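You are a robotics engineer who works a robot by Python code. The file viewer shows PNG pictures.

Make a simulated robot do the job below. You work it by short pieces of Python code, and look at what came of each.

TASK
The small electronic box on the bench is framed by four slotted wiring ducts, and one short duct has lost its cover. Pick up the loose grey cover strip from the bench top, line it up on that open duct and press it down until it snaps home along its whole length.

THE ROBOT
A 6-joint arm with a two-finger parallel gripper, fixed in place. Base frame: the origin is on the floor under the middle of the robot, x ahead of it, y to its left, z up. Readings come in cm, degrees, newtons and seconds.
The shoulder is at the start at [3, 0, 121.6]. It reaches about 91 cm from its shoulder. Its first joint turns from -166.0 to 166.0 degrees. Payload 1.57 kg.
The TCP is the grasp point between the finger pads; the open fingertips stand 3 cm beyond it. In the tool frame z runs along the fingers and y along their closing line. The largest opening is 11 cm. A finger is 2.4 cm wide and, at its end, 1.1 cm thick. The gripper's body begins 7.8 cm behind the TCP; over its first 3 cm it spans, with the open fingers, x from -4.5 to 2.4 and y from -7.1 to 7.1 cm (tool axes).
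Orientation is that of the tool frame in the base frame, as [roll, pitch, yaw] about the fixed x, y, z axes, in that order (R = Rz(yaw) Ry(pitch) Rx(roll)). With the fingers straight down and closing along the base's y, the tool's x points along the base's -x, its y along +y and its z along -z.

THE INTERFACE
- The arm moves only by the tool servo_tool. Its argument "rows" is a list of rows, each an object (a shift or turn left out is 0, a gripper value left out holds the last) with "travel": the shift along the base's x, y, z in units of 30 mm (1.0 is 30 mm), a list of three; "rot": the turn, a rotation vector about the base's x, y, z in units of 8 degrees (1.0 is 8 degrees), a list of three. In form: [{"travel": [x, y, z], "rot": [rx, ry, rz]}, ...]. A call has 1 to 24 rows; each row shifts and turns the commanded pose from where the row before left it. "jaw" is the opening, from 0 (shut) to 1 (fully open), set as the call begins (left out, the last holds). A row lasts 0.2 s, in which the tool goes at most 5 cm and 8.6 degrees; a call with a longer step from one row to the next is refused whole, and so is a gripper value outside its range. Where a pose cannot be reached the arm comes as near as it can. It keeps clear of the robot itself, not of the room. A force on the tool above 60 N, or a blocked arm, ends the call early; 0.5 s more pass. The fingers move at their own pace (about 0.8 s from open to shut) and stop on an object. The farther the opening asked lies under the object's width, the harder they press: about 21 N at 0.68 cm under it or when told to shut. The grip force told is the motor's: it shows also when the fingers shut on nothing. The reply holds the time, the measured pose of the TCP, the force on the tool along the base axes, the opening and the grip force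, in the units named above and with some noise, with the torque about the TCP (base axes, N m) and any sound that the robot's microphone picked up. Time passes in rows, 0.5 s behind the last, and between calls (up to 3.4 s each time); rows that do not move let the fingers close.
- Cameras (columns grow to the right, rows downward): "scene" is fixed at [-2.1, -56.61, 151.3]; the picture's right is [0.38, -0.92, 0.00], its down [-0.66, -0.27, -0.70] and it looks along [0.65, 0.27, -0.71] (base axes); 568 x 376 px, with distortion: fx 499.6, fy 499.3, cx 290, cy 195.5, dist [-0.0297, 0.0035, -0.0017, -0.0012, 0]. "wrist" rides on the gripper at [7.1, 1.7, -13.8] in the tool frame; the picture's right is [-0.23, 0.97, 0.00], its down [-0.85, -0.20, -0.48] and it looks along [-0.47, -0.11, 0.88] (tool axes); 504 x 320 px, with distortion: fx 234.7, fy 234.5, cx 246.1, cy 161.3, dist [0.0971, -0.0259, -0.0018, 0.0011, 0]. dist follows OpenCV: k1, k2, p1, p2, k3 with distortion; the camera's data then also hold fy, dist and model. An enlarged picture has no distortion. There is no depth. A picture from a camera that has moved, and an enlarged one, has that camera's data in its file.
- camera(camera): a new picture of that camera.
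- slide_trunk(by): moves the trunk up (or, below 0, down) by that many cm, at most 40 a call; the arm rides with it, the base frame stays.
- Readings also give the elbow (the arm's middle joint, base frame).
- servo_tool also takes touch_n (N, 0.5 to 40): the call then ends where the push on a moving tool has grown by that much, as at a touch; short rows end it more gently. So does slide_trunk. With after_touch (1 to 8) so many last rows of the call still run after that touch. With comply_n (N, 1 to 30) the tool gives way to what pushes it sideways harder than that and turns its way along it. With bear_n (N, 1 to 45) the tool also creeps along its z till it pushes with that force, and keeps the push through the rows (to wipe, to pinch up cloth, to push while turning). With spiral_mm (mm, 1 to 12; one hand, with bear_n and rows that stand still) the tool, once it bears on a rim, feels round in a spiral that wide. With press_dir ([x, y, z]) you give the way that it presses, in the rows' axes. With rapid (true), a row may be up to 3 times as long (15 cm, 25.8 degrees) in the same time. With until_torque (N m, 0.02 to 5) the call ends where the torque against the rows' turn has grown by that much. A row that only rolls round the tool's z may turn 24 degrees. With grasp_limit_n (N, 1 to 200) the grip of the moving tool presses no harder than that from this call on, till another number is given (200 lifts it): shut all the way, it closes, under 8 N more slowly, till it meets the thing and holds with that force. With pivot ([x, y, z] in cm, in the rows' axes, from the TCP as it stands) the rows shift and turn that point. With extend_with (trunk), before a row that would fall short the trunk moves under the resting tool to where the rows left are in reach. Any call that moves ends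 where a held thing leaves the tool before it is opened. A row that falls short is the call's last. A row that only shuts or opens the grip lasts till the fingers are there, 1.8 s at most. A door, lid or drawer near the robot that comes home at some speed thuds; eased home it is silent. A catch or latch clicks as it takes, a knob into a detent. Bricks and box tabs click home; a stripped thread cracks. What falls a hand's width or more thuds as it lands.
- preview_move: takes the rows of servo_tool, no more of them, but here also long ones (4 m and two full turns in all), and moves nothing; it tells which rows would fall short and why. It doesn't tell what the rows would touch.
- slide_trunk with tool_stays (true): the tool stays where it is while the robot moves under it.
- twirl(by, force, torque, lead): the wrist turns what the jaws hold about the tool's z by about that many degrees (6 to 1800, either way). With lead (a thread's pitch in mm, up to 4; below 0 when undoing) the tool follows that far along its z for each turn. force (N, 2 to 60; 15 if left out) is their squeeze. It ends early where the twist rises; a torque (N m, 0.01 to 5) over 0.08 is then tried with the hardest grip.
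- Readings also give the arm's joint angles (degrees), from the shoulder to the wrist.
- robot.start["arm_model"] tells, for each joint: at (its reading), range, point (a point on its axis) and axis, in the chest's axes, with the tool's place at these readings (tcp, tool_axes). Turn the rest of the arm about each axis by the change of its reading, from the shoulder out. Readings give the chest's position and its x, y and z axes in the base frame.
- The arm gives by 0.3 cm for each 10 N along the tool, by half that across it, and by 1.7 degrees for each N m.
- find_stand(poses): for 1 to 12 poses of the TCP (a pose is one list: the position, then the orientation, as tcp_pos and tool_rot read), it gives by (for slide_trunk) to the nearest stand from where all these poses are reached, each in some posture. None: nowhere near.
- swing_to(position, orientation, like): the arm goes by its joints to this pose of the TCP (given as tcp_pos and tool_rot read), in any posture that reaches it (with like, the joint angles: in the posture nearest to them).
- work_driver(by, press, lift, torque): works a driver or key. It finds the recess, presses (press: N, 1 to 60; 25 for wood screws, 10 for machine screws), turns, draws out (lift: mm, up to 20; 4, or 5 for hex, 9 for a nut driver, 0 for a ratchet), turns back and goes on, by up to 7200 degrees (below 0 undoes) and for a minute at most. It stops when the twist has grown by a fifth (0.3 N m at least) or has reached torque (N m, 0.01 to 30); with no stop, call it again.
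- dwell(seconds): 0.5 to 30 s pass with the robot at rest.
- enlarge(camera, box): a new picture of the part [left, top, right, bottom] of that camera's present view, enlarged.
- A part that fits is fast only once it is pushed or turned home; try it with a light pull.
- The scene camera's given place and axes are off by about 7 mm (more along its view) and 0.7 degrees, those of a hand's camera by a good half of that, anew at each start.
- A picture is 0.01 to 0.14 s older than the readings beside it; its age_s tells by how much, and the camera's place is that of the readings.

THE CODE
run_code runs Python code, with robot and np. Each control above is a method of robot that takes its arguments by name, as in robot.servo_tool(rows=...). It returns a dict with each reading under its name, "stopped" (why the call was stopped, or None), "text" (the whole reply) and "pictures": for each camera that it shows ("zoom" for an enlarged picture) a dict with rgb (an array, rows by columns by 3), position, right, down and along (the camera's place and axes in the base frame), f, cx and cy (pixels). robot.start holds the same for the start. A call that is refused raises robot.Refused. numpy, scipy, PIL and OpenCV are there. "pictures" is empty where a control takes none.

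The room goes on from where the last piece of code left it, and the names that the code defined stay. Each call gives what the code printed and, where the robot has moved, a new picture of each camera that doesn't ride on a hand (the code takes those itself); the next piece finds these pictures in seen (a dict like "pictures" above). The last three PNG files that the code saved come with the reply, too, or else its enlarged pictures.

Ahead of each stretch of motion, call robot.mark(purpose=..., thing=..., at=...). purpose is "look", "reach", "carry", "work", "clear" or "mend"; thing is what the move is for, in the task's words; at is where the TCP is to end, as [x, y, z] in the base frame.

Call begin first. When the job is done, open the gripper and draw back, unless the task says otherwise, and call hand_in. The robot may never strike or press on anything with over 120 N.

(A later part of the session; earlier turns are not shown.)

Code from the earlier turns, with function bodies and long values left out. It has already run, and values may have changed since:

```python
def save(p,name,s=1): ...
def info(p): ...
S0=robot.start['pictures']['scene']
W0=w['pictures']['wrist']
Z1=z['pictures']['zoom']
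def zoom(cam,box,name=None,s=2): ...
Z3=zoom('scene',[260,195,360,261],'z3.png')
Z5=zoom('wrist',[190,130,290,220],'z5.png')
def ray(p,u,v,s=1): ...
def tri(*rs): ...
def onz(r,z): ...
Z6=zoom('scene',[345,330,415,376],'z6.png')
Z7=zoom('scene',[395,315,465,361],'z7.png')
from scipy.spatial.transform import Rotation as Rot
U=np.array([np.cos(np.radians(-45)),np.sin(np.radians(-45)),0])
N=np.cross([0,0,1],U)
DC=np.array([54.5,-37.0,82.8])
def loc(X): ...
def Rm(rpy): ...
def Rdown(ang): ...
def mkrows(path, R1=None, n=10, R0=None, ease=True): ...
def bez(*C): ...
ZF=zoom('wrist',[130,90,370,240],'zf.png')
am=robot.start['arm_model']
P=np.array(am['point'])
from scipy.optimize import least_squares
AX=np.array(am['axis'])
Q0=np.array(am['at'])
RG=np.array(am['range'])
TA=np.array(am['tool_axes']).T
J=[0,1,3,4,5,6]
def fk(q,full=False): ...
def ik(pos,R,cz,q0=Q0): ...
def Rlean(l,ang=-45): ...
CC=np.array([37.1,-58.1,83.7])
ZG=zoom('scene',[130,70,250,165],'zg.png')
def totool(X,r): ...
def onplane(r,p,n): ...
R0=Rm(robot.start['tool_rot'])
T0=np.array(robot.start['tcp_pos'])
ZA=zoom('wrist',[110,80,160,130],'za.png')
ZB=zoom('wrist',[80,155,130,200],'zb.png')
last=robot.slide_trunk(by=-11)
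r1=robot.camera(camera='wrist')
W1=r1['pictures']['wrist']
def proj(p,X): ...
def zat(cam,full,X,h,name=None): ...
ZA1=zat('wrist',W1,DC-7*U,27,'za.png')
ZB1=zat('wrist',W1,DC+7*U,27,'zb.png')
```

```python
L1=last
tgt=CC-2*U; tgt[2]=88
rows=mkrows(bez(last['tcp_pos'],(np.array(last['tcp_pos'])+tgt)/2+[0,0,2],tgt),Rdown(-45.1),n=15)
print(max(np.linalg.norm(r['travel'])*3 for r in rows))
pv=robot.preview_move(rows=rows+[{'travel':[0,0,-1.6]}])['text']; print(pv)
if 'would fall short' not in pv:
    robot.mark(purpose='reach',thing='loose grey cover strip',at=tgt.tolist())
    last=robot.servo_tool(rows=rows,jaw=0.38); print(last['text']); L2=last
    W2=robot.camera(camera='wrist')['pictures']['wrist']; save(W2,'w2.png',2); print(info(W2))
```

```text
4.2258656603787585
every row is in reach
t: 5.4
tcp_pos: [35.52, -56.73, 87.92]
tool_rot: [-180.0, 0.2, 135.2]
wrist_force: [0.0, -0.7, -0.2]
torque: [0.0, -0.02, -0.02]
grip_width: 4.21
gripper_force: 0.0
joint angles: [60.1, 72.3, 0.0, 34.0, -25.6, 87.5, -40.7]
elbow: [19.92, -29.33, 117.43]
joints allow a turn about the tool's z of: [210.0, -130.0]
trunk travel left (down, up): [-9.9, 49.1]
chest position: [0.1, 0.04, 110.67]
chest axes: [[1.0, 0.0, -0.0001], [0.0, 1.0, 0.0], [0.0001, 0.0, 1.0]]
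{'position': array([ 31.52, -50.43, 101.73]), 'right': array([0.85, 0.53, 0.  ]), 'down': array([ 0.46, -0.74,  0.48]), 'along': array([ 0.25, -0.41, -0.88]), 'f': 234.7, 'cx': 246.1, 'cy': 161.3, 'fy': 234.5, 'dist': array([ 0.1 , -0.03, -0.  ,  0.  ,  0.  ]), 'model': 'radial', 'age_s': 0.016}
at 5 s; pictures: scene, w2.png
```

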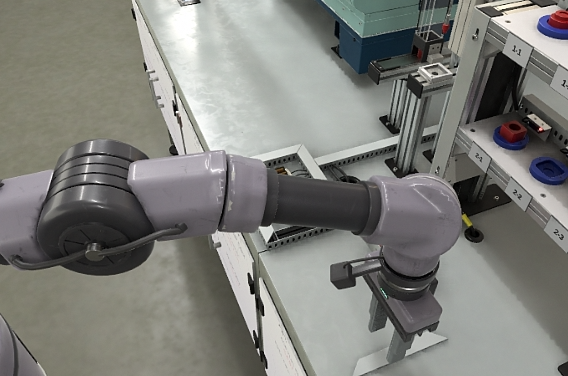

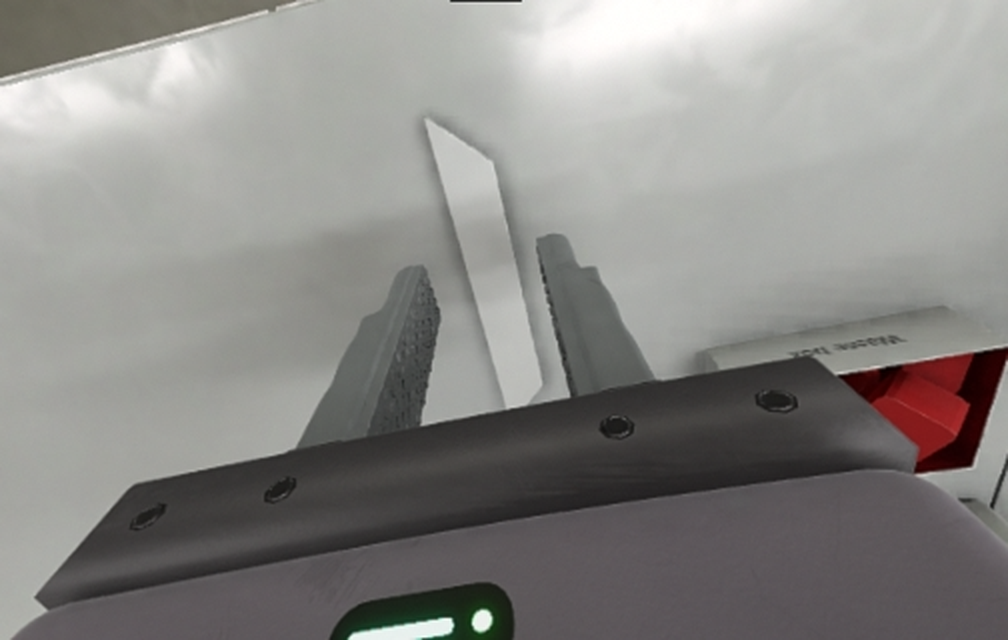

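```python
C1=zoom('wrist',[190,50,280,107],'c1.png')
C2=zoom('wrist',[180,110,330,210],'c2.png')
C3=zoom('scene',[345,296,465,376],'c3.png')
```

```text
at 5 s; pictures: c1.png, c2.png, c3.png
```

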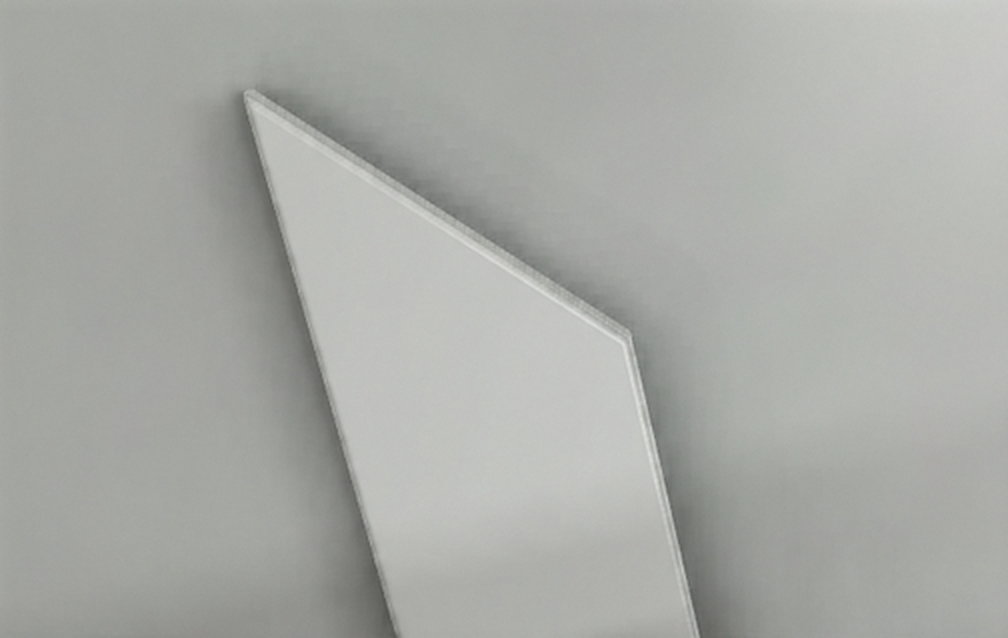

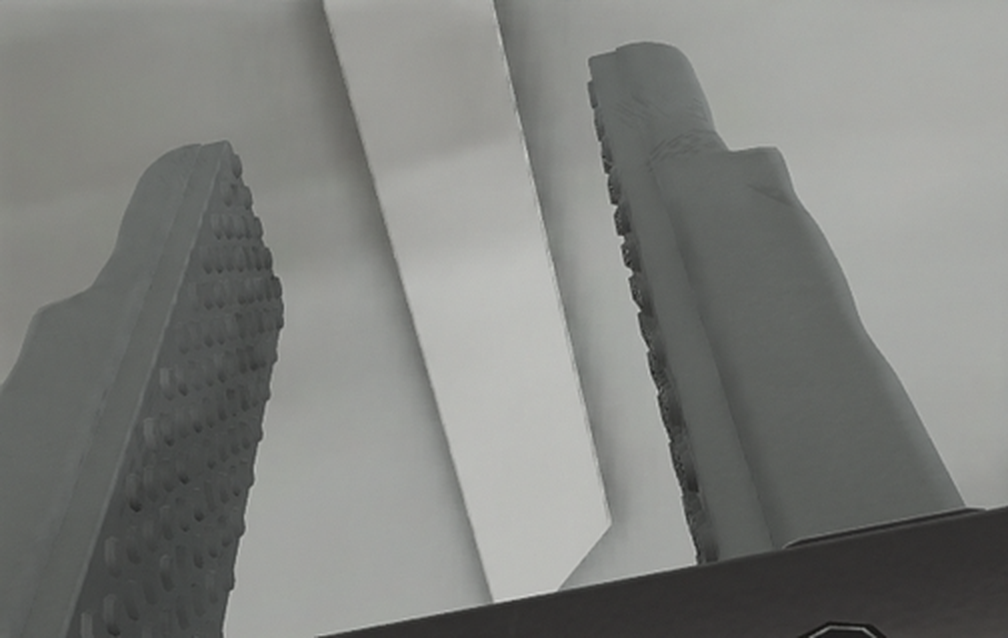

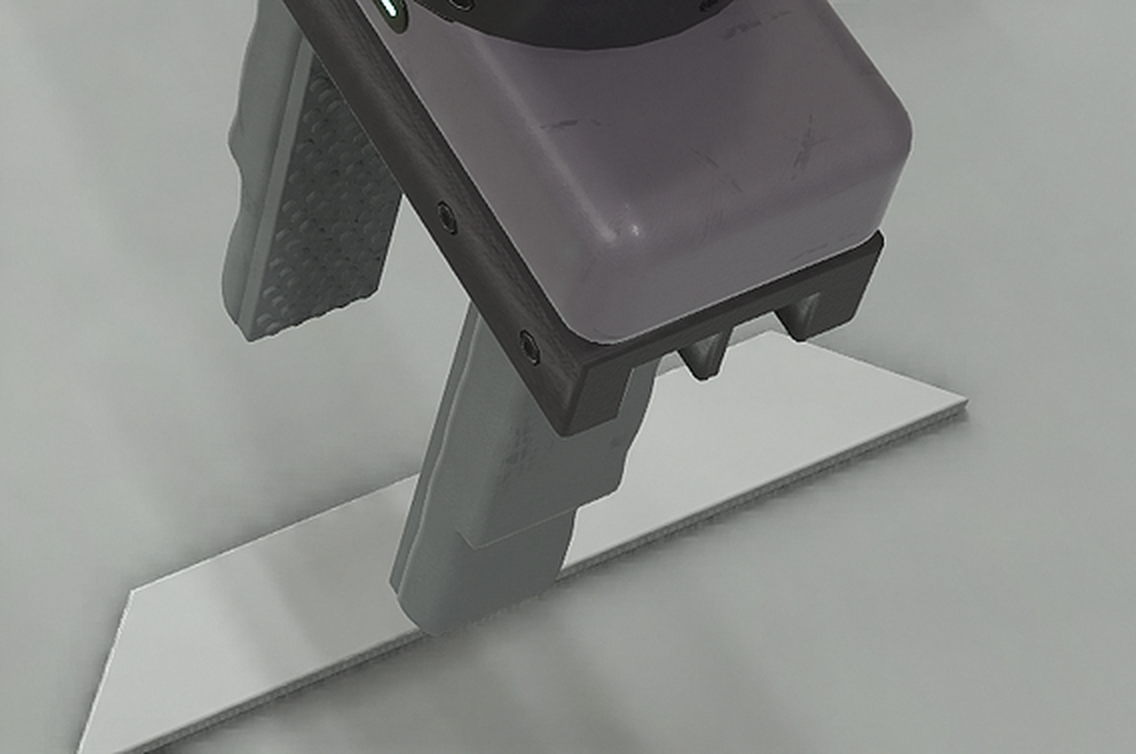

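```python
L0=robot.start
# obs: (cam kind, picture, (u,v), scale, reading, point name)
OBS=[]
def ob(kind,p,L,s,**kw):
    for k,uv in kw.items(): OBS.append((kind,p,((uv[0]+.5)/s-.5,(uv[1]+.5)/s-.5),L,k))
ob('s',Z3,L0,2,on=(78,549),inn=(159,403),of=(1049,245),inf=(858,187),m1=(216,515),m2=(921,290),bot=(79,640))
ob('w',ZA,L0,2,on=(457,171),inn=(592,461),m1=(383,347),bot=(531,117))
ob('w',ZB,L0,2,of=(376,404),inf=(636,349),m2=(428,249))
ob('w',ZA1,L1,2,on=(405,125),inn=(612,482),m1=(330,341),bot=(545,33))
ob('w',ZB1,L1,2,of=(361,366),inf=(645,310),m2=(402,210))
ob('s',Z1,L0,1,k1=(103,97),k2=(144,108)); ob('w',Z5,L0,2,k1=(741,287),k2=(596,317))
ob('s',Z6,L0,2,cA=(217,478)); ob('s',Z7,L0,2,cB=(521,264))
ob('w',C1,L2,2,cA=(628,343)); ob('w',C2,L2,2,cB=(610,523))
# finger pad corners: F_<sx><sy>
ob('w',C2,L2,2,F_pm=(228,141),F_pp=(589,57))
ob('w',ZF,L0,2,F_pm=(166,222),F_pp=(781,77))
ob('s',C3,L2,2,F_pp=(249,341),F_mp=(377,292),F_pm=(390,584))
ob('s',ZG,L0,2,F_pp=(330,545),F_mp=(389,486),F_pm=(794,676))
def corr(kind,p,L,x,dp=None):
    q=dict(p)
    if kind=='s':
        Rr=Rot.from_rotvec(np.radians(x[3:6])); t=x[0:3]
    else:
        Rt=Rm(L['tool_rot']); Rr=Rot.from_rotvec(Rt.apply(np.radians(x[9:12]))); t=Rt.apply(x[6:9])
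    q['position']=p['position']+t
    for k in ('right','down','along'): q[k]=Rr.apply(p[k])
    return q
def ba(extra=None):
    names=sorted({o[4] for o in OBS if not o[4].startswith('F_')})
    X0=[tri(*[ray(o[1],*o[2]) for o in OBS if o[4]==n])[0] for n in names]
    x0=np.r_[np.zeros(12),1.15,0.05,3.0,np.ravel(X0)]
    def res(x,show=False):
        PT=dict(zip(names,x[15:].reshape(-1,3))); out=[]
        for kind,p,uv,L,n in OBS:
            if n.startswith('F_'):
                sx=1 if n[2]=='p' else -1; sy=1 if n[3]=='p' else -1
                X=np.array(L['tcp_pos'])+Rm(L['tool_rot']).apply([sx*x[12],sy*(L['grip_width']/2+x[13]),x[14]])
            else: X=PT[n]
            q=corr(kind,p,L,x)
            e=(proj(q,X)-uv)/p['f']*((X-q['position'])@q['along'])
            if show: print(kind,n,e)
            out+=list(e/0.04)
        out+=list(x[0:3]/0.6)+list(x[3:6]/0.5)+list(x[6:9]/0.3)+list(x[9:12]/0.3)+[(x[12]-1.15)/.1,(x[13]-.05)/.06,(x[14]-3)/.08]
        zs=np.array([PT[k][2] for k in ('on','inn','of','inf','k1','k2')]); out+=list((zs-zs.mean())/0.02)
        out+=[(PT['cA'][2]-PT['cB'][2])/.02,(PT['m1'][2]-PT['m2'][2])/.02,(PT['cA'][2]-.38-PT['bot'][2])/.08]
        return np.array(out)
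    s=least_squares(res,x0); res(s.x,True)
    sd=np.sqrt(np.diag(np.linalg.inv(s.jac.T@s.jac)))
    print(s.x[:15],sd[:15])
    PT=dict(zip(names,s.x[15:].reshape(-1,3)))
    for i,n in enumerate(names): print(n,PT[n],loc(PT[n]),sd[15+3*i:18+3*i])
    return s.x[:15],PT
XC,PT=ba()
```

```text
s on [-0.01 -0.02]
s inn [ 0.02 -0.02]
s of [-0.01 -0.01]
s inf [0.   0.01]
s m1 [-0.   -0.04]
s m2 [0.01 0.02]
s bot [ 0.01 -0.  ]
w on [-0.02  0.  ]
w inn [-0.02 -0.01]
w m1 [-0.03 -0.01]
w bot [-0.    0.01]
w of [-0.03  0.01]
w inf [-0.01  0.  ]
w m2 [-0.01  0.  ]
w on [ 0.01 -0.01]
w inn [ 0.03 -0.03]
w m1 [ 0.01 -0.01]
w bot [ 0.01 -0.02]
w of [ 0.02 -0.01]
w inf [0.01 0.  ]
w m2 [ 0.03 -0.  ]
s k1 [-0.01 -0.03]
s k2 [0.03 0.02]
w k1 [-0.02 -0.01]
w k2 [ 0.03 -0.01]
s cA [-0.02  0.  ]
s cB [-0.07  0.07]
w cA [-0.    0.02]
w cB [0.04 0.09]
w F_pm [0.05 0.11]
w F_pp [0.05 0.1 ]
w F_pm [-0.07 -0.12]
w F_pp [-0.07 -0.1 ]
s F_pp [0.04 0.01]
s F_mp [ 0.01 -0.01]
s F_pm [ 0.05 -0.04]
s F_pp [-0.01  0.04]
s F_mp [-0.02 -0.02]
s F_pm [-0.02  0.02]
[-0.7  -0.88 -0.14  0.13 -0.38  0.05 -0.21  0.3  -0.03  0.03  0.2   0.62
  1.15  0.1   3.  ] [0.16 0.21 0.2  0.13 0.15 0.09 0.04 0.04 0.1  0.09 0.1  0.09 0.02 0.02
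 0.08]
bot [ 47.81 -32.16  80.05] [-8.15 -1.31 80.05] [0.05 0.04 0.11]
cA [ 33.81 -53.57  80.4 ] [ -2.91 -26.35  80.4 ] [0.04 0.03 0.12]
cB [ 42.42 -62.24  80.4 ] [  9.31 -26.39  80.4 ] [0.06 0.05 0.12]
inf [ 59.9  -40.96  82.22] [ 6.62  1.02 82.22] [0.07 0.05 0.1 ]
inn [ 51.17 -32.13  82.23] [-5.79  1.09 82.23] [0.05 0.04 0.1 ]
k1 [ 64.26 -15.79  82.22] [-8.09 21.9  82.22] [0.07 0.05 0.11]
k2 [ 64.27 -19.12  82.23] [-5.74 19.55 82.23] [0.07 0.05 0.11]
m1 [ 49.46 -33.84  82.14] [-5.8  -1.33 82.14] [0.05 0.04 0.1 ]
m2 [ 58.17 -42.64  82.15] [ 6.59 -1.4  82.15] [0.07 0.05 0.11]
of [ 59.88 -44.27  82.22] [ 8.95 -1.33 82.22] [0.07 0.05 0.1 ]
on [ 47.92 -32.15  82.22] [-8.08 -1.22 82.22] [0.05 0.03 0.1 ]
at 5 s; pictures: none, as the robot has not moved
```

```python
np.set_printoptions(precision=3,suppress=True)
for nm,p,L in (('W0',W0,L0),('ZF',ZF,L0),('ZA',ZA,L0),('W1',W1,L1),('ZA1',ZA1,L1),('ZB1',ZB1,L1),('W2',W2,L2),('C1',C1,L2),('C2',C2,L2)):
    Ri=Rm(L['tool_rot']).inv()
    print(nm,p['position'],totool(p['position'],L),Ri.apply(p['right']),Ri.apply(p['along']))
r=robot.camera(camera='wrist'); print(r.keys())
```

```text
W0 [ 44.26 -15.73 114.83] [  7.057   1.707 -13.897] [-0.229  0.974  0.001] [-0.466 -0.111  0.878]
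ZF [ 44.26 -15.73 114.83] [  7.057   1.707 -13.897] [-0.229  0.974  0.001] [-0.466 -0.111  0.878]
ZA [ 44.26 -15.73 114.83] [  7.057   1.707 -13.897] [-0.229  0.974  0.001] [-0.466 -0.111  0.878]
W1 [ 44.16 -15.81 103.93] [  7.137   1.627 -13.947] [-0.23   0.973  0.003] [-0.466 -0.113  0.878]
ZA1 [ 44.16 -15.81 103.93] [  7.137   1.627 -13.947] [-0.23   0.973  0.003] [-0.466 -0.113  0.878]
ZB1 [ 44.16 -15.81 103.93] [  7.137   1.627 -13.947] [-0.23   0.973  0.003] [-0.466 -0.113  0.878]
W2 [ 31.52 -50.43 101.73] [  7.229   1.652 -13.835] [-0.23   0.973  0.   ] [-0.465 -0.11   0.878]
C1 [ 31.52 -50.43 101.73] [  7.229   1.652 -13.835] [-0.23   0.973  0.   ] [-0.465 -0.11   0.878]
C2 [ 31.52 -50.43 101.73] [  7.229   1.652 -13.835] [-0.23   0.973  0.   ] [-0.465 -0.11   0.878]
dict_keys(['stopped', 'text', 'taken', 'pictures'])
at 5 s; pictures: none, as the robot has not moved
```

```python
CT=np.array([7.09,1.66,-13.84])
def camR(p):
    M=np.c_[p['right'],p['down'],p['along']]; return Rot.from_matrix(M)
RCT=Rot.from_matrix(TA).inv()*camR(W0)
def pose_from(p,L):
    Rt=camR(p)*RCT.inv()
    return {'tcp_pos':p['position']-Rt.apply(CT),'tool_rot':Rt.as_euler('xyz',degrees=True),'grip_width':L['grip_width']}
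M0,M1,M2=pose_from(W0,L0),pose_from(W1,L1),pose_from(W2,L2); print(M0,M1,M2)
mp={id(L0):M0,id(L1):M1,id(L2):M2}
OBS=[(a,b,c,mp.get(id(L),L),n) for a,b,c,L,n in OBS]
XC,PT=ba()
def cw(p): return corr('w',p,pose_from(p,{'grip_width':0}),XC)
def cs(p): return corr('s',p,None,XC)
zc=PT['cA'][2]
for nm,p,q in (('tipN',C1,(245,97)),('A',C1,(630,340)),('eo',C1,(394,636)),('ei',C1,(698,636)),('eo2',C2,(324,1)),('ei2',C2,(495,1)),('eo3',C2,(493,600)),('B',C2,(610,523))):
    print(nm,loc(onz(ray(cw(p),*q,2),zc)))
print('tipF',loc(onz(ray(cs(Z7),861,384,2),zc)))
print('tcp',loc(M2['tcp_pos']))
```

```text
{'tcp_pos': array([ 51.354, -17.391, 100.992]), 'tool_rot': array([179.994,   0.017, 179.983]), 'grip_width': 10.99} {'tcp_pos': array([ 51.249, -17.499,  90.093]), 'tool_rot': array([-179.922,    0.007,  179.919]), 'grip_width': 10.99} {'tcp_pos': array([ 35.387, -56.648,  87.911]), 'tool_rot': array([-179.988,    0.169,  135.002]), 'grip_width': 4.21}
s on [-0.005 -0.005]
s inn [ 0.022 -0.007]
s of [-0.011 -0.021]
s inf [-0.002 -0.   ]
s m1 [ 0.001 -0.027]
s m2 [0.006 0.009]
s bot [0.019 0.008]
w on [-0.013  0.   ]
w inn [-0.014 -0.008]
w m1 [-0.024 -0.01 ]
w bot [0.008 0.003]
w of [-0.031  0.006]
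w inf [-0.006 -0.004]
w m2 [-0.011 -0.004]
w on [0.007 0.   ]
w inn [ 0.029 -0.017]
w m1 [ 0.012 -0.006]
w bot [ 0.011 -0.015]
w of [ 0.013 -0.01 ]
w inf [0.004 0.006]
w m2 [0.02  0.002]
s k1 [-0.02  -0.017]
s k2 [0.024 0.03 ]
w k1 [-0.022  0.004]
w k2 [0.03  0.001]
s cA [ 0.011 -0.02 ]
s cB [-0.046  0.035]
w cA [-0.016 -0.013]
w cB [0.015 0.061]
w F_pm [0.016 0.019]
w F_pp [0.017 0.01 ]
w F_pm [-0.02  -0.019]
w F_pp [-0.021 -0.004]
s F_pp [0.011 0.031]
s F_mp [-0.007 -0.   ]
s F_pm [ 0.026 -0.011]
s F_pp [-0.002  0.037]
s F_mp [-0.015 -0.033]
s F_pm [-0.01  -0.007]
[-0.692 -0.735 -0.004  0.17  -0.243 -0.141 -0.135  0.301 -0.05   0.041
  0.178  0.742  1.161  0.1    3.003] [0.161 0.208 0.197 0.135 0.151 0.088 0.044 0.039 0.104 0.093 0.097 0.093
 0.019 0.016 0.077]
bot [ 47.707 -32.146  80.12 ] [-8.235 -1.371 80.12 ] [0.051 0.038 0.105]
cA [ 33.723 -53.516  80.426] [ -3.013 -26.37   80.426] [0.043 0.035 0.116]
cB [ 42.295 -62.204  80.423] [  9.191 -26.453  80.423] [0.059 0.05  0.117]
inf [ 59.759 -40.976  82.286] [ 6.531  0.907 82.286] [0.068 0.048 0.104]
inn [ 51.064 -32.133  82.29 ] [-5.871  1.012 82.29 ] [0.052 0.035 0.103]
k1 [ 64.188 -15.846  82.283] [-8.108 21.808 82.283] [0.07  0.052 0.105]
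k2 [ 64.185 -19.17   82.292] [-5.76  19.456 82.292] [0.07  0.05  0.105]
m1 [ 49.354 -33.831  82.206] [-5.88  -1.398 82.206] [0.052 0.035 0.104]
m2 [ 58.027 -42.655  82.21 ] [ 6.492 -1.505 82.21 ] [0.067 0.048 0.105]
of [ 59.735 -44.281  82.282] [ 8.85  -1.447 82.282] [0.071 0.051 0.105]
on [ 47.819 -32.134  82.285] [-8.165 -1.283 82.285] [0.05  0.034 0.103]
tipN [ -5.383 -28.7    80.426]
A [ -3.014 -26.337  80.426]
eo [ -1.219 -28.761  80.426]
ei [ -0.627 -26.352  80.426]
eo2 [ -0.982 -28.719  80.426]
ei2 [ -0.39  -26.315  80.426]
eo3 [ 10.278 -28.815  80.426]
B [  9.112 -26.453  80.426]
tipF [ 11.576 -28.808  80.426]
tcp [  0.378 -27.409  87.911]
at 5 s; pictures: none, as the robot has not moved
```

```python
def glob(u,n,z): 
    X=DC+u*U+n*N; X[2]=z; return X
def now():
    p=robot.camera(camera='wrist')['pictures']['wrist']; return p,pose_from(p,last)
g=glob(1.3,-27.56,83.4)
print(ik(g-[0,0,.4],Rdown(-45.4),110.67))
_,M=now()
rows=mkrows(bez(M['tcp_pos'],g+[0,0,1.5],g),Rdown(-45.4),n=10,R0=Rm(M['tool_rot']))+[{'travel':[0,0,-0.08/3]}]*9
pv=robot.preview_move(rows=rows)['text']; print(pv)
if 'would fall short' not in pv:
    robot.mark(purpose='reach',thing='loose grey cover strip',at=(g-[0,0,.35]).tolist())
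    last=robot.servo_tool(rows=rows,touch_n=2.5); print(last['text'])
    W3,M3=now(); print(M3,loc(M3['tcp_pos'])); save(W3,'w3.png',2)
    C4=zoom('scene',[345,296,465,376],'c3.png')
```

```text
(array([ 60.157,  83.389,   0.   ,  19.836, -27.225,  91.632, -41.994]), np.float64(2.8211467677049422e-14))
every row is in reach
t: 9.8
tcp_pos: [36.25, -57.41, 82.87]
tool_rot: [-180.0, 0.0, 134.2]
wrist_force: [-0.7, -0.2, -0.3]
torque: [-0.01, -0.02, -0.01]
grip_width: 4.21
gripper_force: 0.2
joint angles: [59.9, 84.8, 0.0, 16.4, -28.3, 94.3, -42.5]
elbow: [20.38, -30.01, 109.83]
joints allow a turn about the tool's z of: [210.0, -130.0]
trunk travel left (down, up): [-9.7, 49.3]
chest position: [0.02, -0.04, 110.47]
chest axes: [[1.0, 0.0, 0.0], [0.0, 1.0, 0.0], [0.0, 0.0, 1.0]]
stopped in row 18: the force on the tool changed by as much as was asked; the commanded pose now lies on the row's line, as far along as the tool got
{'tcp_pos': array([ 36.104, -57.284,  83.013]), 'tool_rot': array([179.973,  -0.049, 134.247]), 'grip_width': 4.21} [  1.335 -27.351  83.013]
at 10 s; pictures: scene, w3.png, c3.png
```

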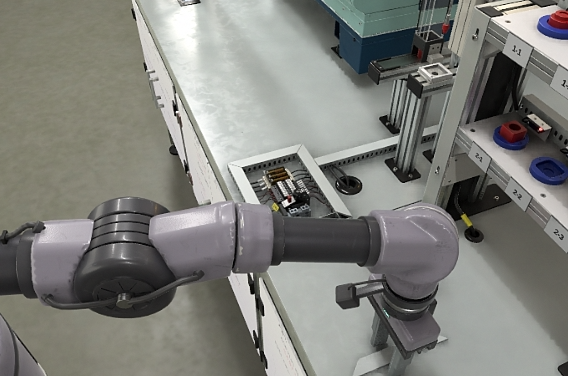

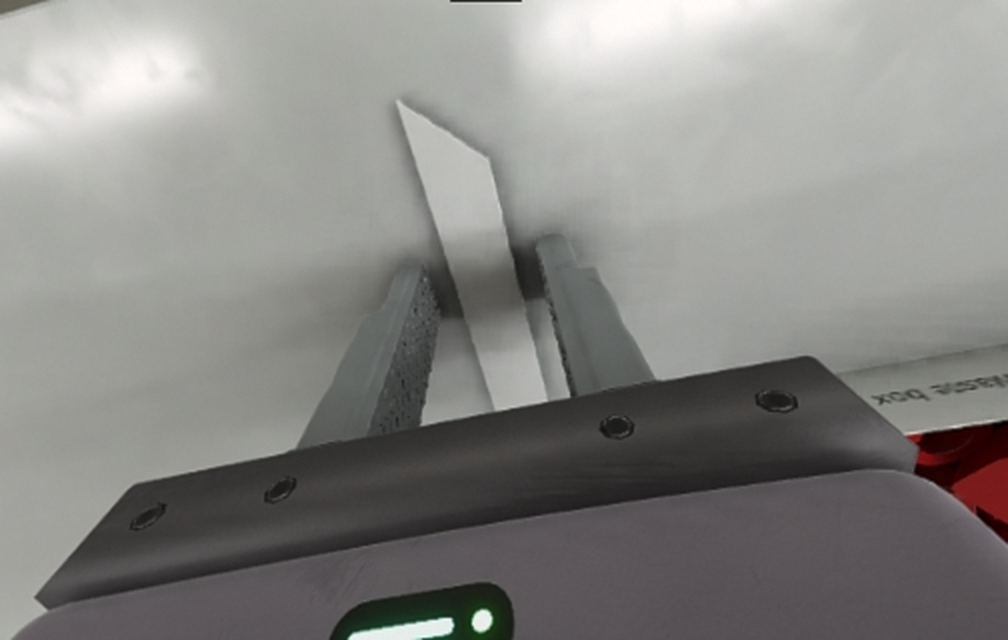

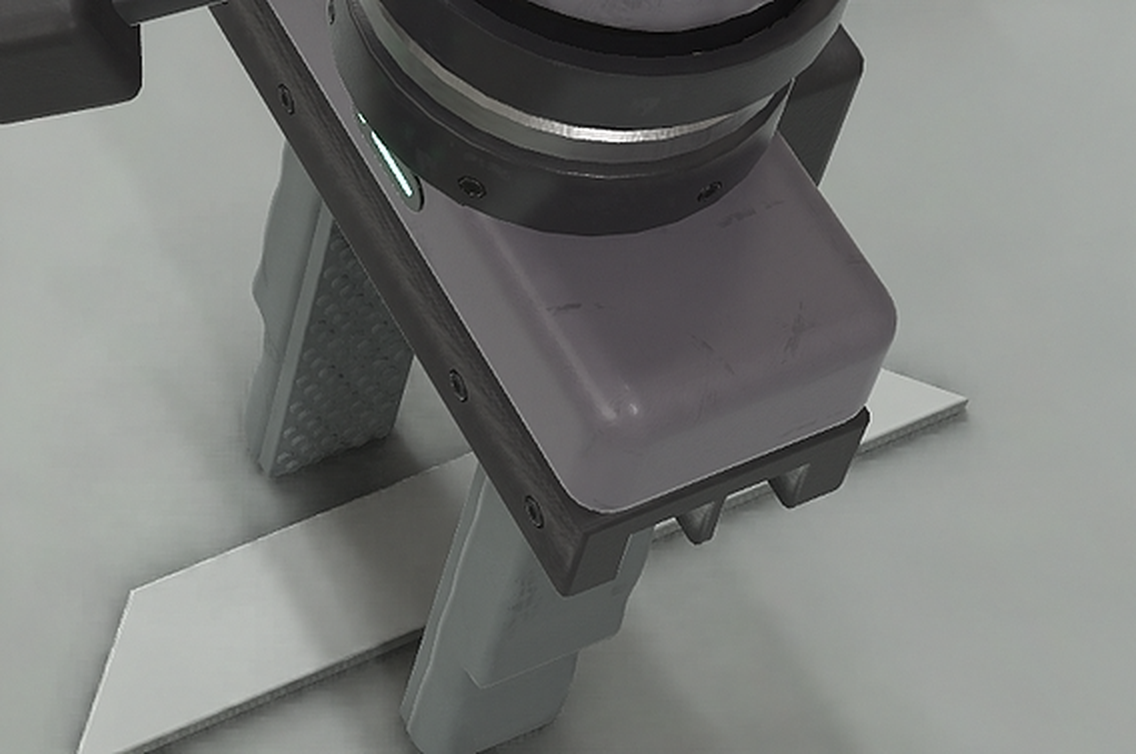

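```python
robot.mark(purpose='reach',thing='loose grey cover strip',at=last['tcp_pos'])
last=robot.servo_tool(rows=[{}]*4,jaw=0.0); print(last['text'])
W4,M4=now(); print(M4,loc(M4['tcp_pos']))
G1=zoom('wrist',[150,40,350,215],'g1.png')
C5=zoom('scene',[345,296,465,376],'c3.png')
```

```text
t: 11.2
tcp_pos: [36.26, -57.4, 82.89]
tool_rot: [-180.0, 0.0, 134.2]
wrist_force: [0.2, 0.4, 0.0]
mean force: [0.1, 0.12, -0.16]
torque: [0.0, 0.04, 0.02]
grip_width: 2.3
gripper_force: 20.8
joint angles: [59.9, 84.8, 0.0, 16.4, -28.3, 94.3, -42.4]
elbow: [20.38, -30.01, 109.83]
joints allow a turn about the tool's z of: [210.0, -130.0]
trunk travel left (down, up): [-9.7, 49.3]
chest position: [0.02, -0.04, 110.47]
chest axes: [[1.0, 0.0, 0.0], [0.0, 1.0, 0.0], [0.0, 0.0, 1.0]]
{'tcp_pos': array([ 36.117, -57.282,  83.023]), 'tool_rot': array([179.951,  -0.045, 134.235]), 'grip_width': 2.3} [  1.343 -27.34   83.023]
at 11 s; pictures: scene, g1.png, c3.png
```

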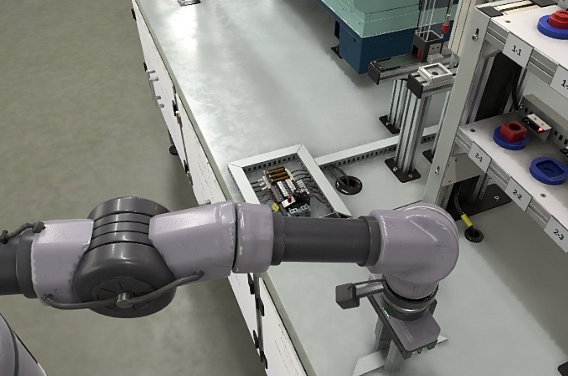

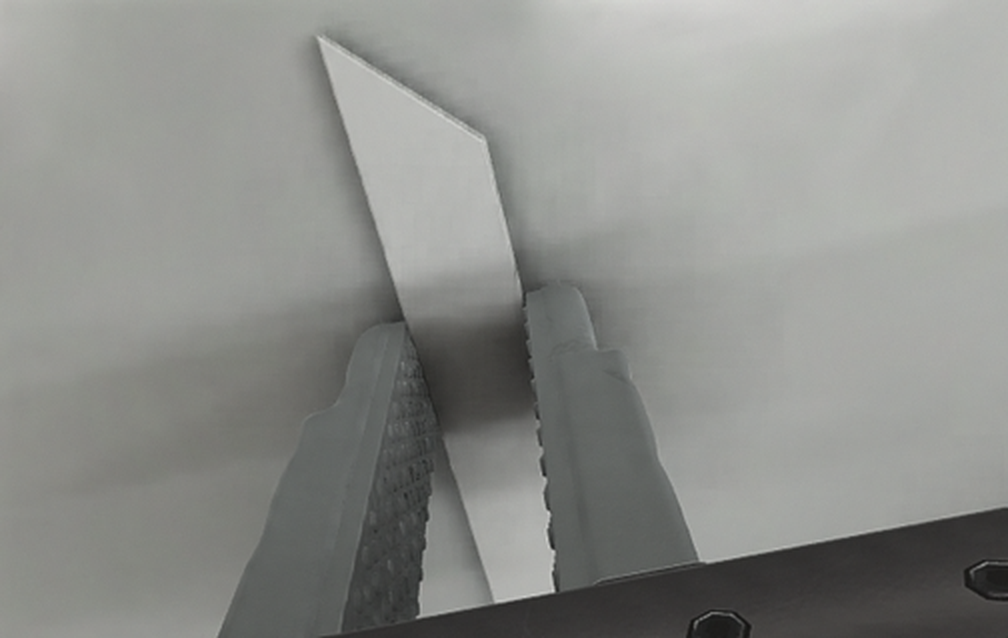

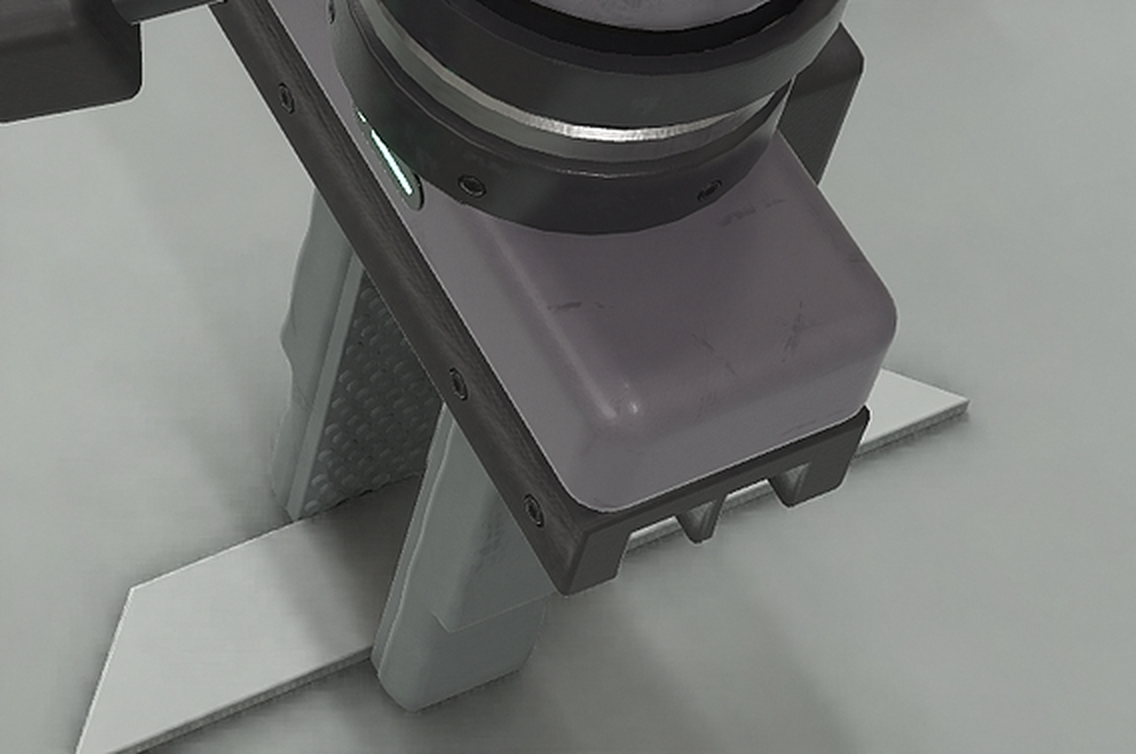

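```python
BOXN=[180,42,276,102]; BOXF=[205,150,301,210]
HN0=zoom('wrist',BOXN,'hn0.png'); HF0=zoom('wrist',BOXF,'hf0.png')
b=onz(ray(cs(S0),797,575,2),80.03); print(loc(b),tri((b,np.array([0,0,1.])),ray(cs(S0),800,553,2)))
for q in [(738,461),(808,440),(875,526),(800,553)]: print(loc(onz(ray(cs(S0),*q,2),84)))
```

```text
[  9.584 -17.264  80.03 ] (array([ 49.066, -55.868,  83.111]), [0.12, 0.12])
[ 9.115 -6.877 84.   ]
[16.192 -7.15  84.   ]
[ 16.214 -17.696  84.   ]
[  8.952 -17.598  84.   ]
at 11 s; pictures: hn0.png, hf0.png
```

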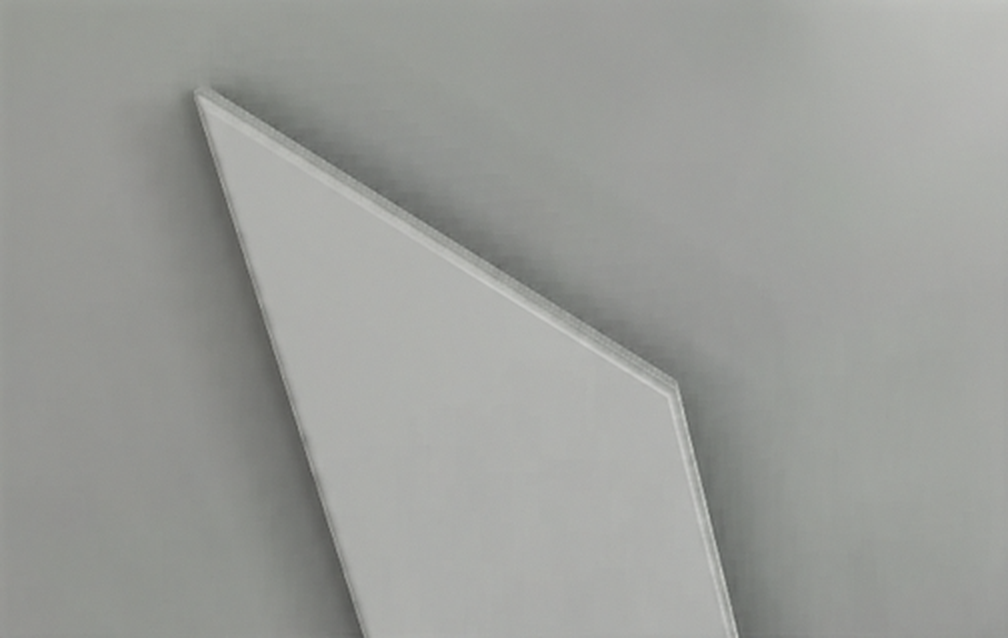

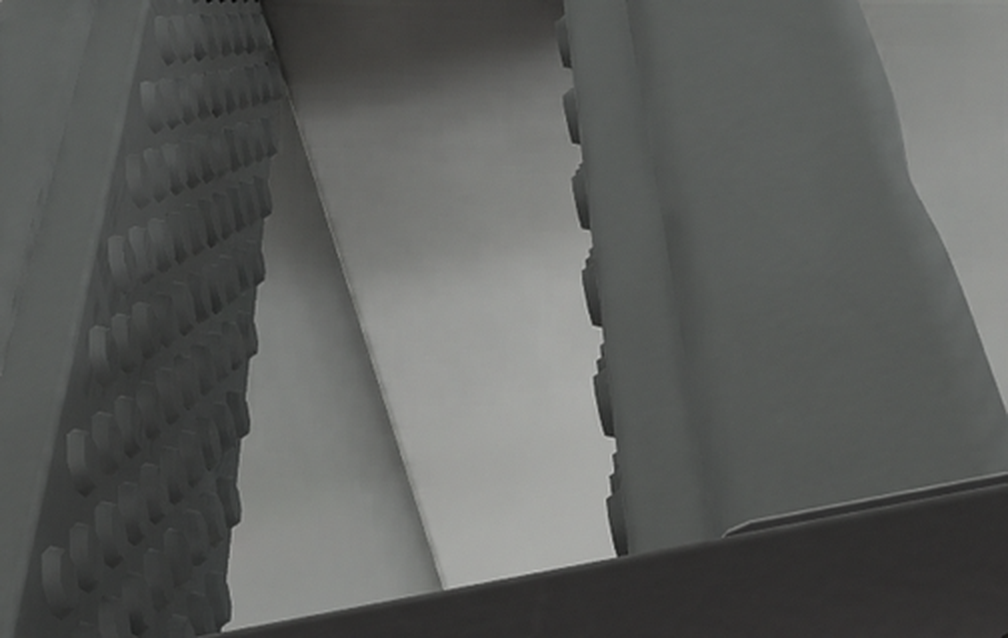

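```python
h=glob(-1.35,-0.15,86.4)
p0=M4['tcp_pos']
path=bez(p0,p0+[0,0,7],glob(-1.35,-21,91.5),glob(-1.35,-0.15,91.5),h)
rows=mkrows(path,Rdown(-45.6),n=17,R0=Rm(M4['tool_rot']))
print(max(np.linalg.norm(r['travel'])*3 for r in rows),[loc(path(s)).round(1) for s in np.linspace(0,1,9)])
pv=robot.preview_move(rows=rows)['text']; print(pv)
if 'would fall short' not in pv:
    robot.mark(purpose='carry',thing='grey cover strip',at=h.tolist())
    last=robot.servo_tool(rows=rows); print(last['text'])
    W5,M5=now(); print(M5,loc(M5['tcp_pos']),loc(np.array(last['tcp_pos'])))
    G2=zoom('wrist',[150,40,350,215],'g1.png')
    HN1=zoom('wrist',BOXN,'hn0.png'); HF1=zoom('wrist',BOXF,'hf0.png')
```

```text
3.7562848250137577 [array([  1.3, -27.3,  83. ]), array([  1.1, -26.7,  86. ]), array([  0.6, -24.6,  88.2]), array([  0. , -21.1,  89.6]), array([ -0.5, -16.5,  90.3]), array([ -0.9, -11.1,  90.4]), array([-1.2, -5.9, 89.8]), array([-1.3, -1.8, 88.5]), array([-1.4, -0.1, 86.4])]
every row is in reach
t: 15.0
tcp_pos: [53.58, -36.31, 86.37]
tool_rot: [-180.0, -0.3, 134.5]
wrist_force: [-0.7, -0.8, -0.7]
torque: [0.02, 0.02, -0.02]
grip_width: 2.3
gripper_force: 20.7
joint angles: [35.6, 64.4, 0.0, 52.8, -20.7, 74.3, -11.1]
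elbow: [29.49, -18.99, 121.88]
joints allow a turn about the tool's z of: [180.0, -160.0]
trunk travel left (down, up): [-9.7, 49.3]
chest position: [0.03, -0.05, 110.47]
chest axes: [[1.0, 0.0, -0.0001], [0.0, 1.0, 0.0001], [0.0001, -0.0001, 1.0]]
{'tcp_pos': array([ 53.463, -36.165,  86.307]), 'tool_rot': array([-179.977,   -0.356,  134.613]), 'grip_width': 2.3} [-1.323 -0.143 86.307] [-1.138 -0.163 86.37 ]
at 15 s; pictures: scene, g1.png, hn0.png, hf0.png
```

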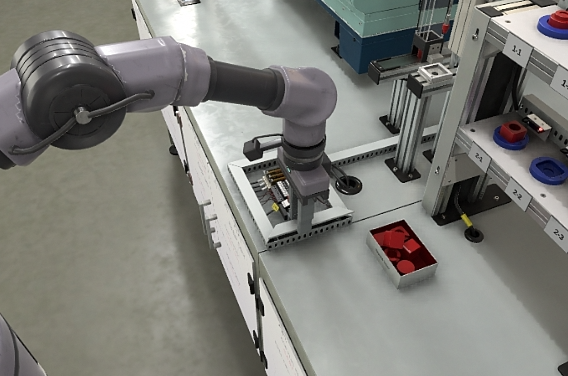

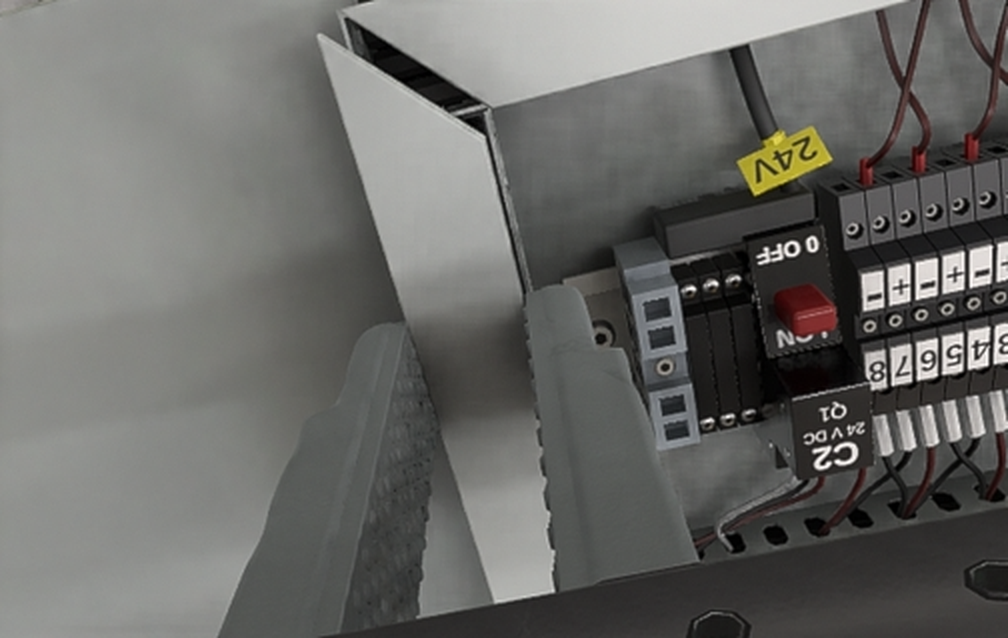

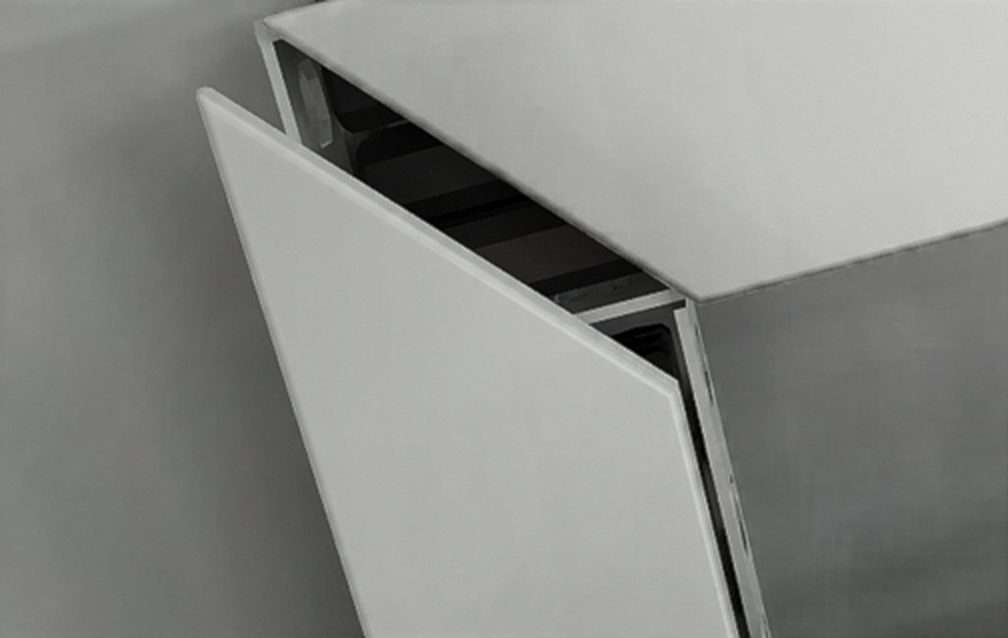

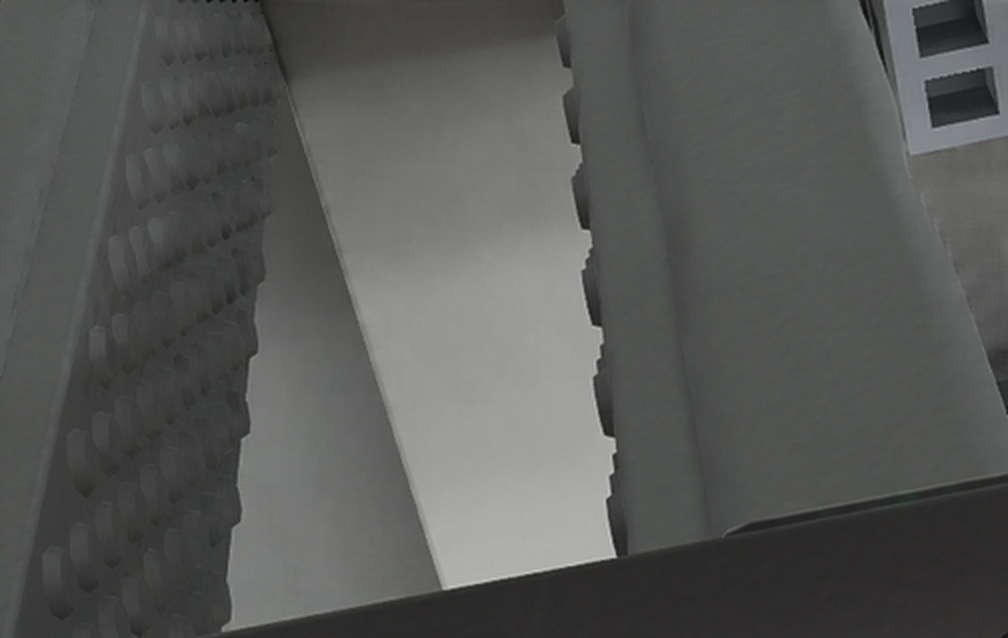

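```python
SN=zoom('scene',[255,215,310,255],'sn.png'); SF=zoom('scene',[305,195,360,235],'sf.png')
BOXM=[175,30,295,140]
HM=zoom('wrist',BOXM,'hm.png')
```

```text
at 15 s; pictures: sn.png, sf.png, hm.png
```

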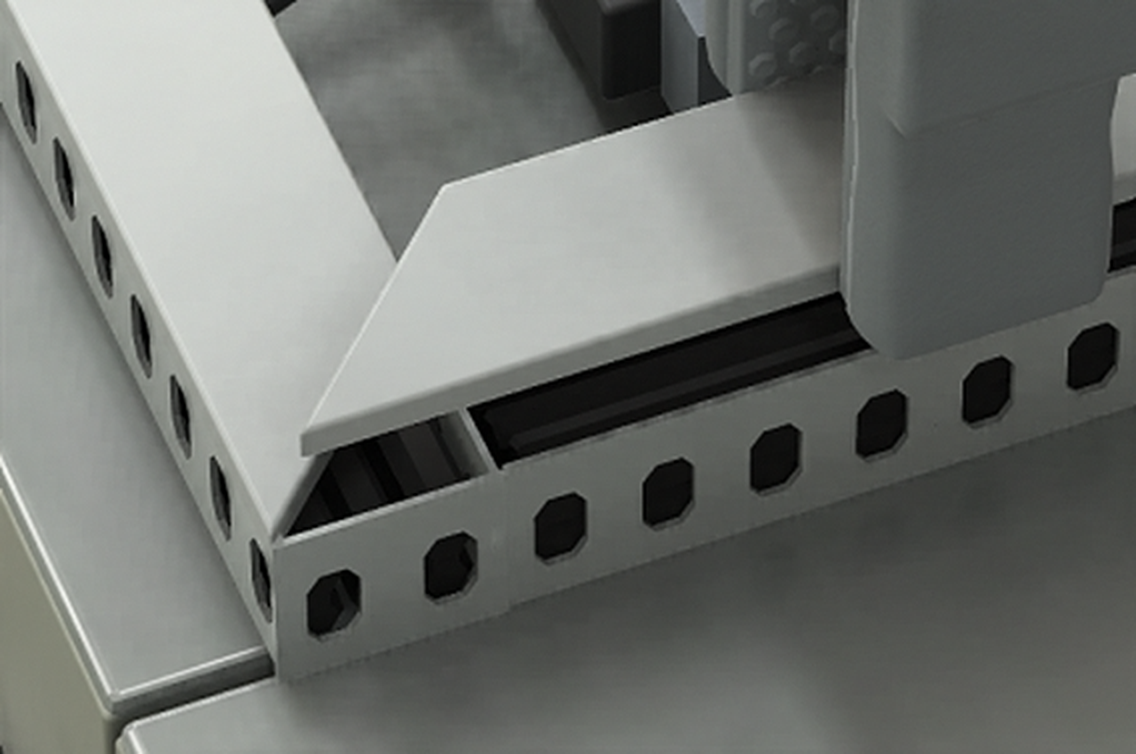

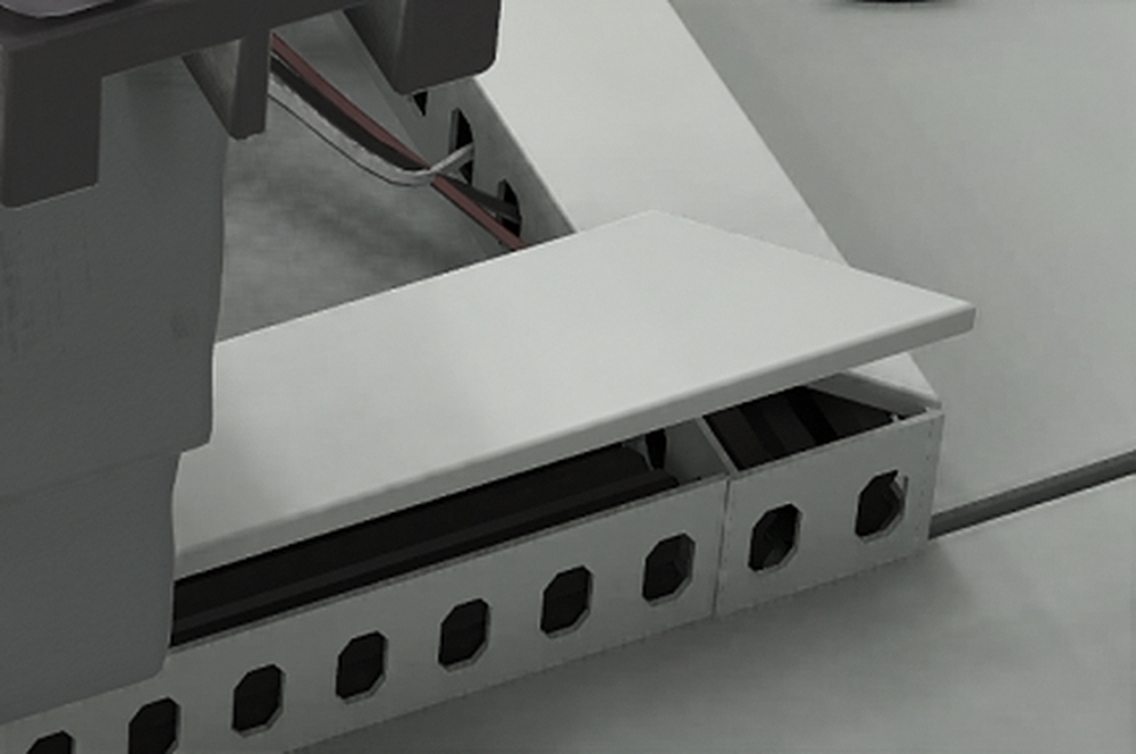

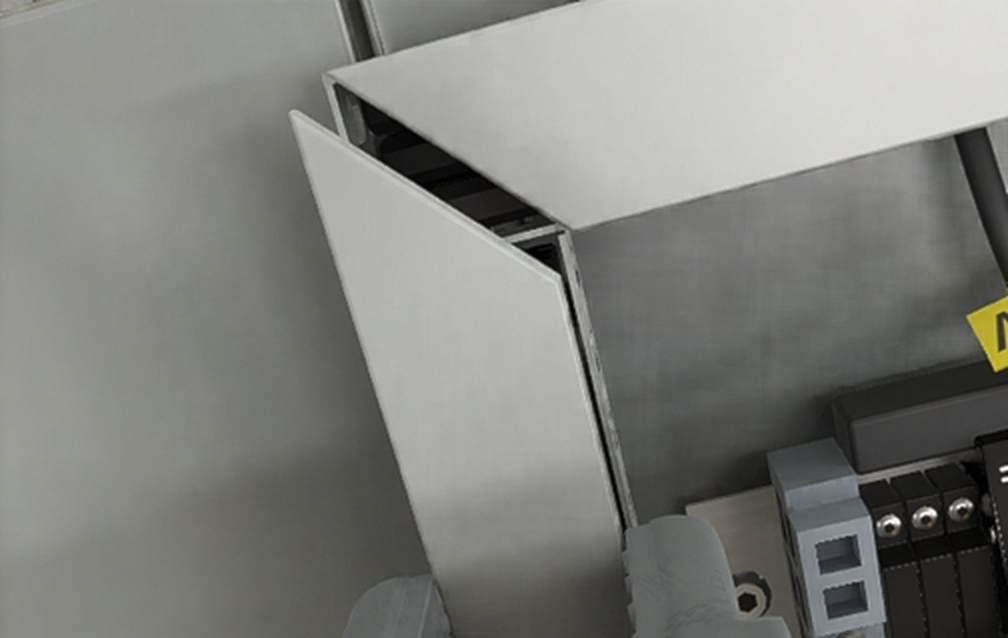

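```python
T={}
for k,a,b in (('d_on',(275,537),(263,21)),('c_on',(304,429),(201,93)),('c_in',(444,185),(675,391))):
    X,e=tri(ray(cs(SN),*a,2),ray(cw(HN1),*b,2)); T[k]=X; print(k,loc(X),e)
X,e=tri(ray(cs(Z3),159,403,2),ray(cw(HN1),699,302,2)); T['d_in']=X; print('d_in',loc(X),e)
zd=82.285; zc=M5['tcp_pos'][2]-2.6
print('zc',zc)
print('wrist')
for nm,p,q,z in (('d_on',HN1,(263,21),zd),('d_in',HN1,(699,302),zd),('d_in_edge',HM,(1007,119),zd),('d_out_edge',HM,(578,1),zd),('wall_o1',HN1,(258,40),zd-.08),('wall_o2',HN1,(286,131),zd-.08),('wall_i1',HN1,(688,309),zd-.08),('wall_i2',HN1,(764,636),zd-.08),('wall_i3',HM,(633,523),zd-.08),
   ('c_on',HN1,(197,93),zc),('c_in',HN1,(679,390),zc),('c_o2',HN1,(364,636),zc),('c_i2',HN1,(736,636),zc),('c_o3',HF1,(288,90),zc),('c_o4',HF1,(442,588),zc)):
    print(nm,loc(onz(ray(cw(p),*q,2),z)))
print('scene')
for nm,p,q,z in (('d_on',SN,(275,537),zd),('d_of',SF,(942,404),zd),('d_in',Z3,(159,403),zd),('d_if',Z3,(858,187),zd),('m1',SN,(503,471),zd-.08),('m2',SF,(729,478),zd-.08),('c_on',SN,(303,431),zc),('c_of',SF,(976,306),zc),('c_in',SN,(444,185),zc),('c_if',SF,(652,209),zc)):
    print(nm,loc(onz(ray(cs(p),*q,2),z)))
```

```text
d_on [-8.215 -1.104 82.   ] [0.1, 0.1]
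c_on [-7.933 -1.315 83.695] [0.09, 0.09]
c_in [-5.57   1.036 83.633] [0.07, 0.07]
d_in [-5.866  1.264 81.998] [0.06, 0.06]
zc 83.70684200031205
wrist
d_on [-8.311 -1.029 82.285]
d_in [-5.959  1.285 82.285]
d_in_edge [-5.913  6.479 82.285]
d_out_edge [-8.307  1.939 82.285]
wall_o1 [-8.214 -1.11  82.205]
wall_o2 [-7.654 -1.107 82.205]
wall_i1 [-5.924  1.198 82.205]
wall_i2 [-3.622  1.181 82.205]
wall_i3 [-2.199  1.164 82.205]
c_on [-8.028 -1.312 83.707]
c_in [-5.656  1.079 83.707]
c_o2 [-4.652 -1.339 83.707]
c_i2 [-4.047  1.058 83.707]
c_o3 [-0.18  -1.336 83.707]
c_o4 [ 4.675 -1.364 83.707]
scene
d_on [-8.19  -1.35  82.285]
d_of [ 8.858 -1.482 82.285]
d_in [-5.89   1.026 82.285]
d_if [ 6.538  0.916 82.285]
m1 [-5.877 -1.375 82.205]
m2 [ 6.496 -1.481 82.205]
c_on [-7.863 -1.363 83.707]
c_of [ 9.056 -1.556 83.707]
c_in [-5.517  0.972 83.707]
c_if [ 6.708  0.859 83.707]
at 15 s; pictures: none, as the robot has not moved
```

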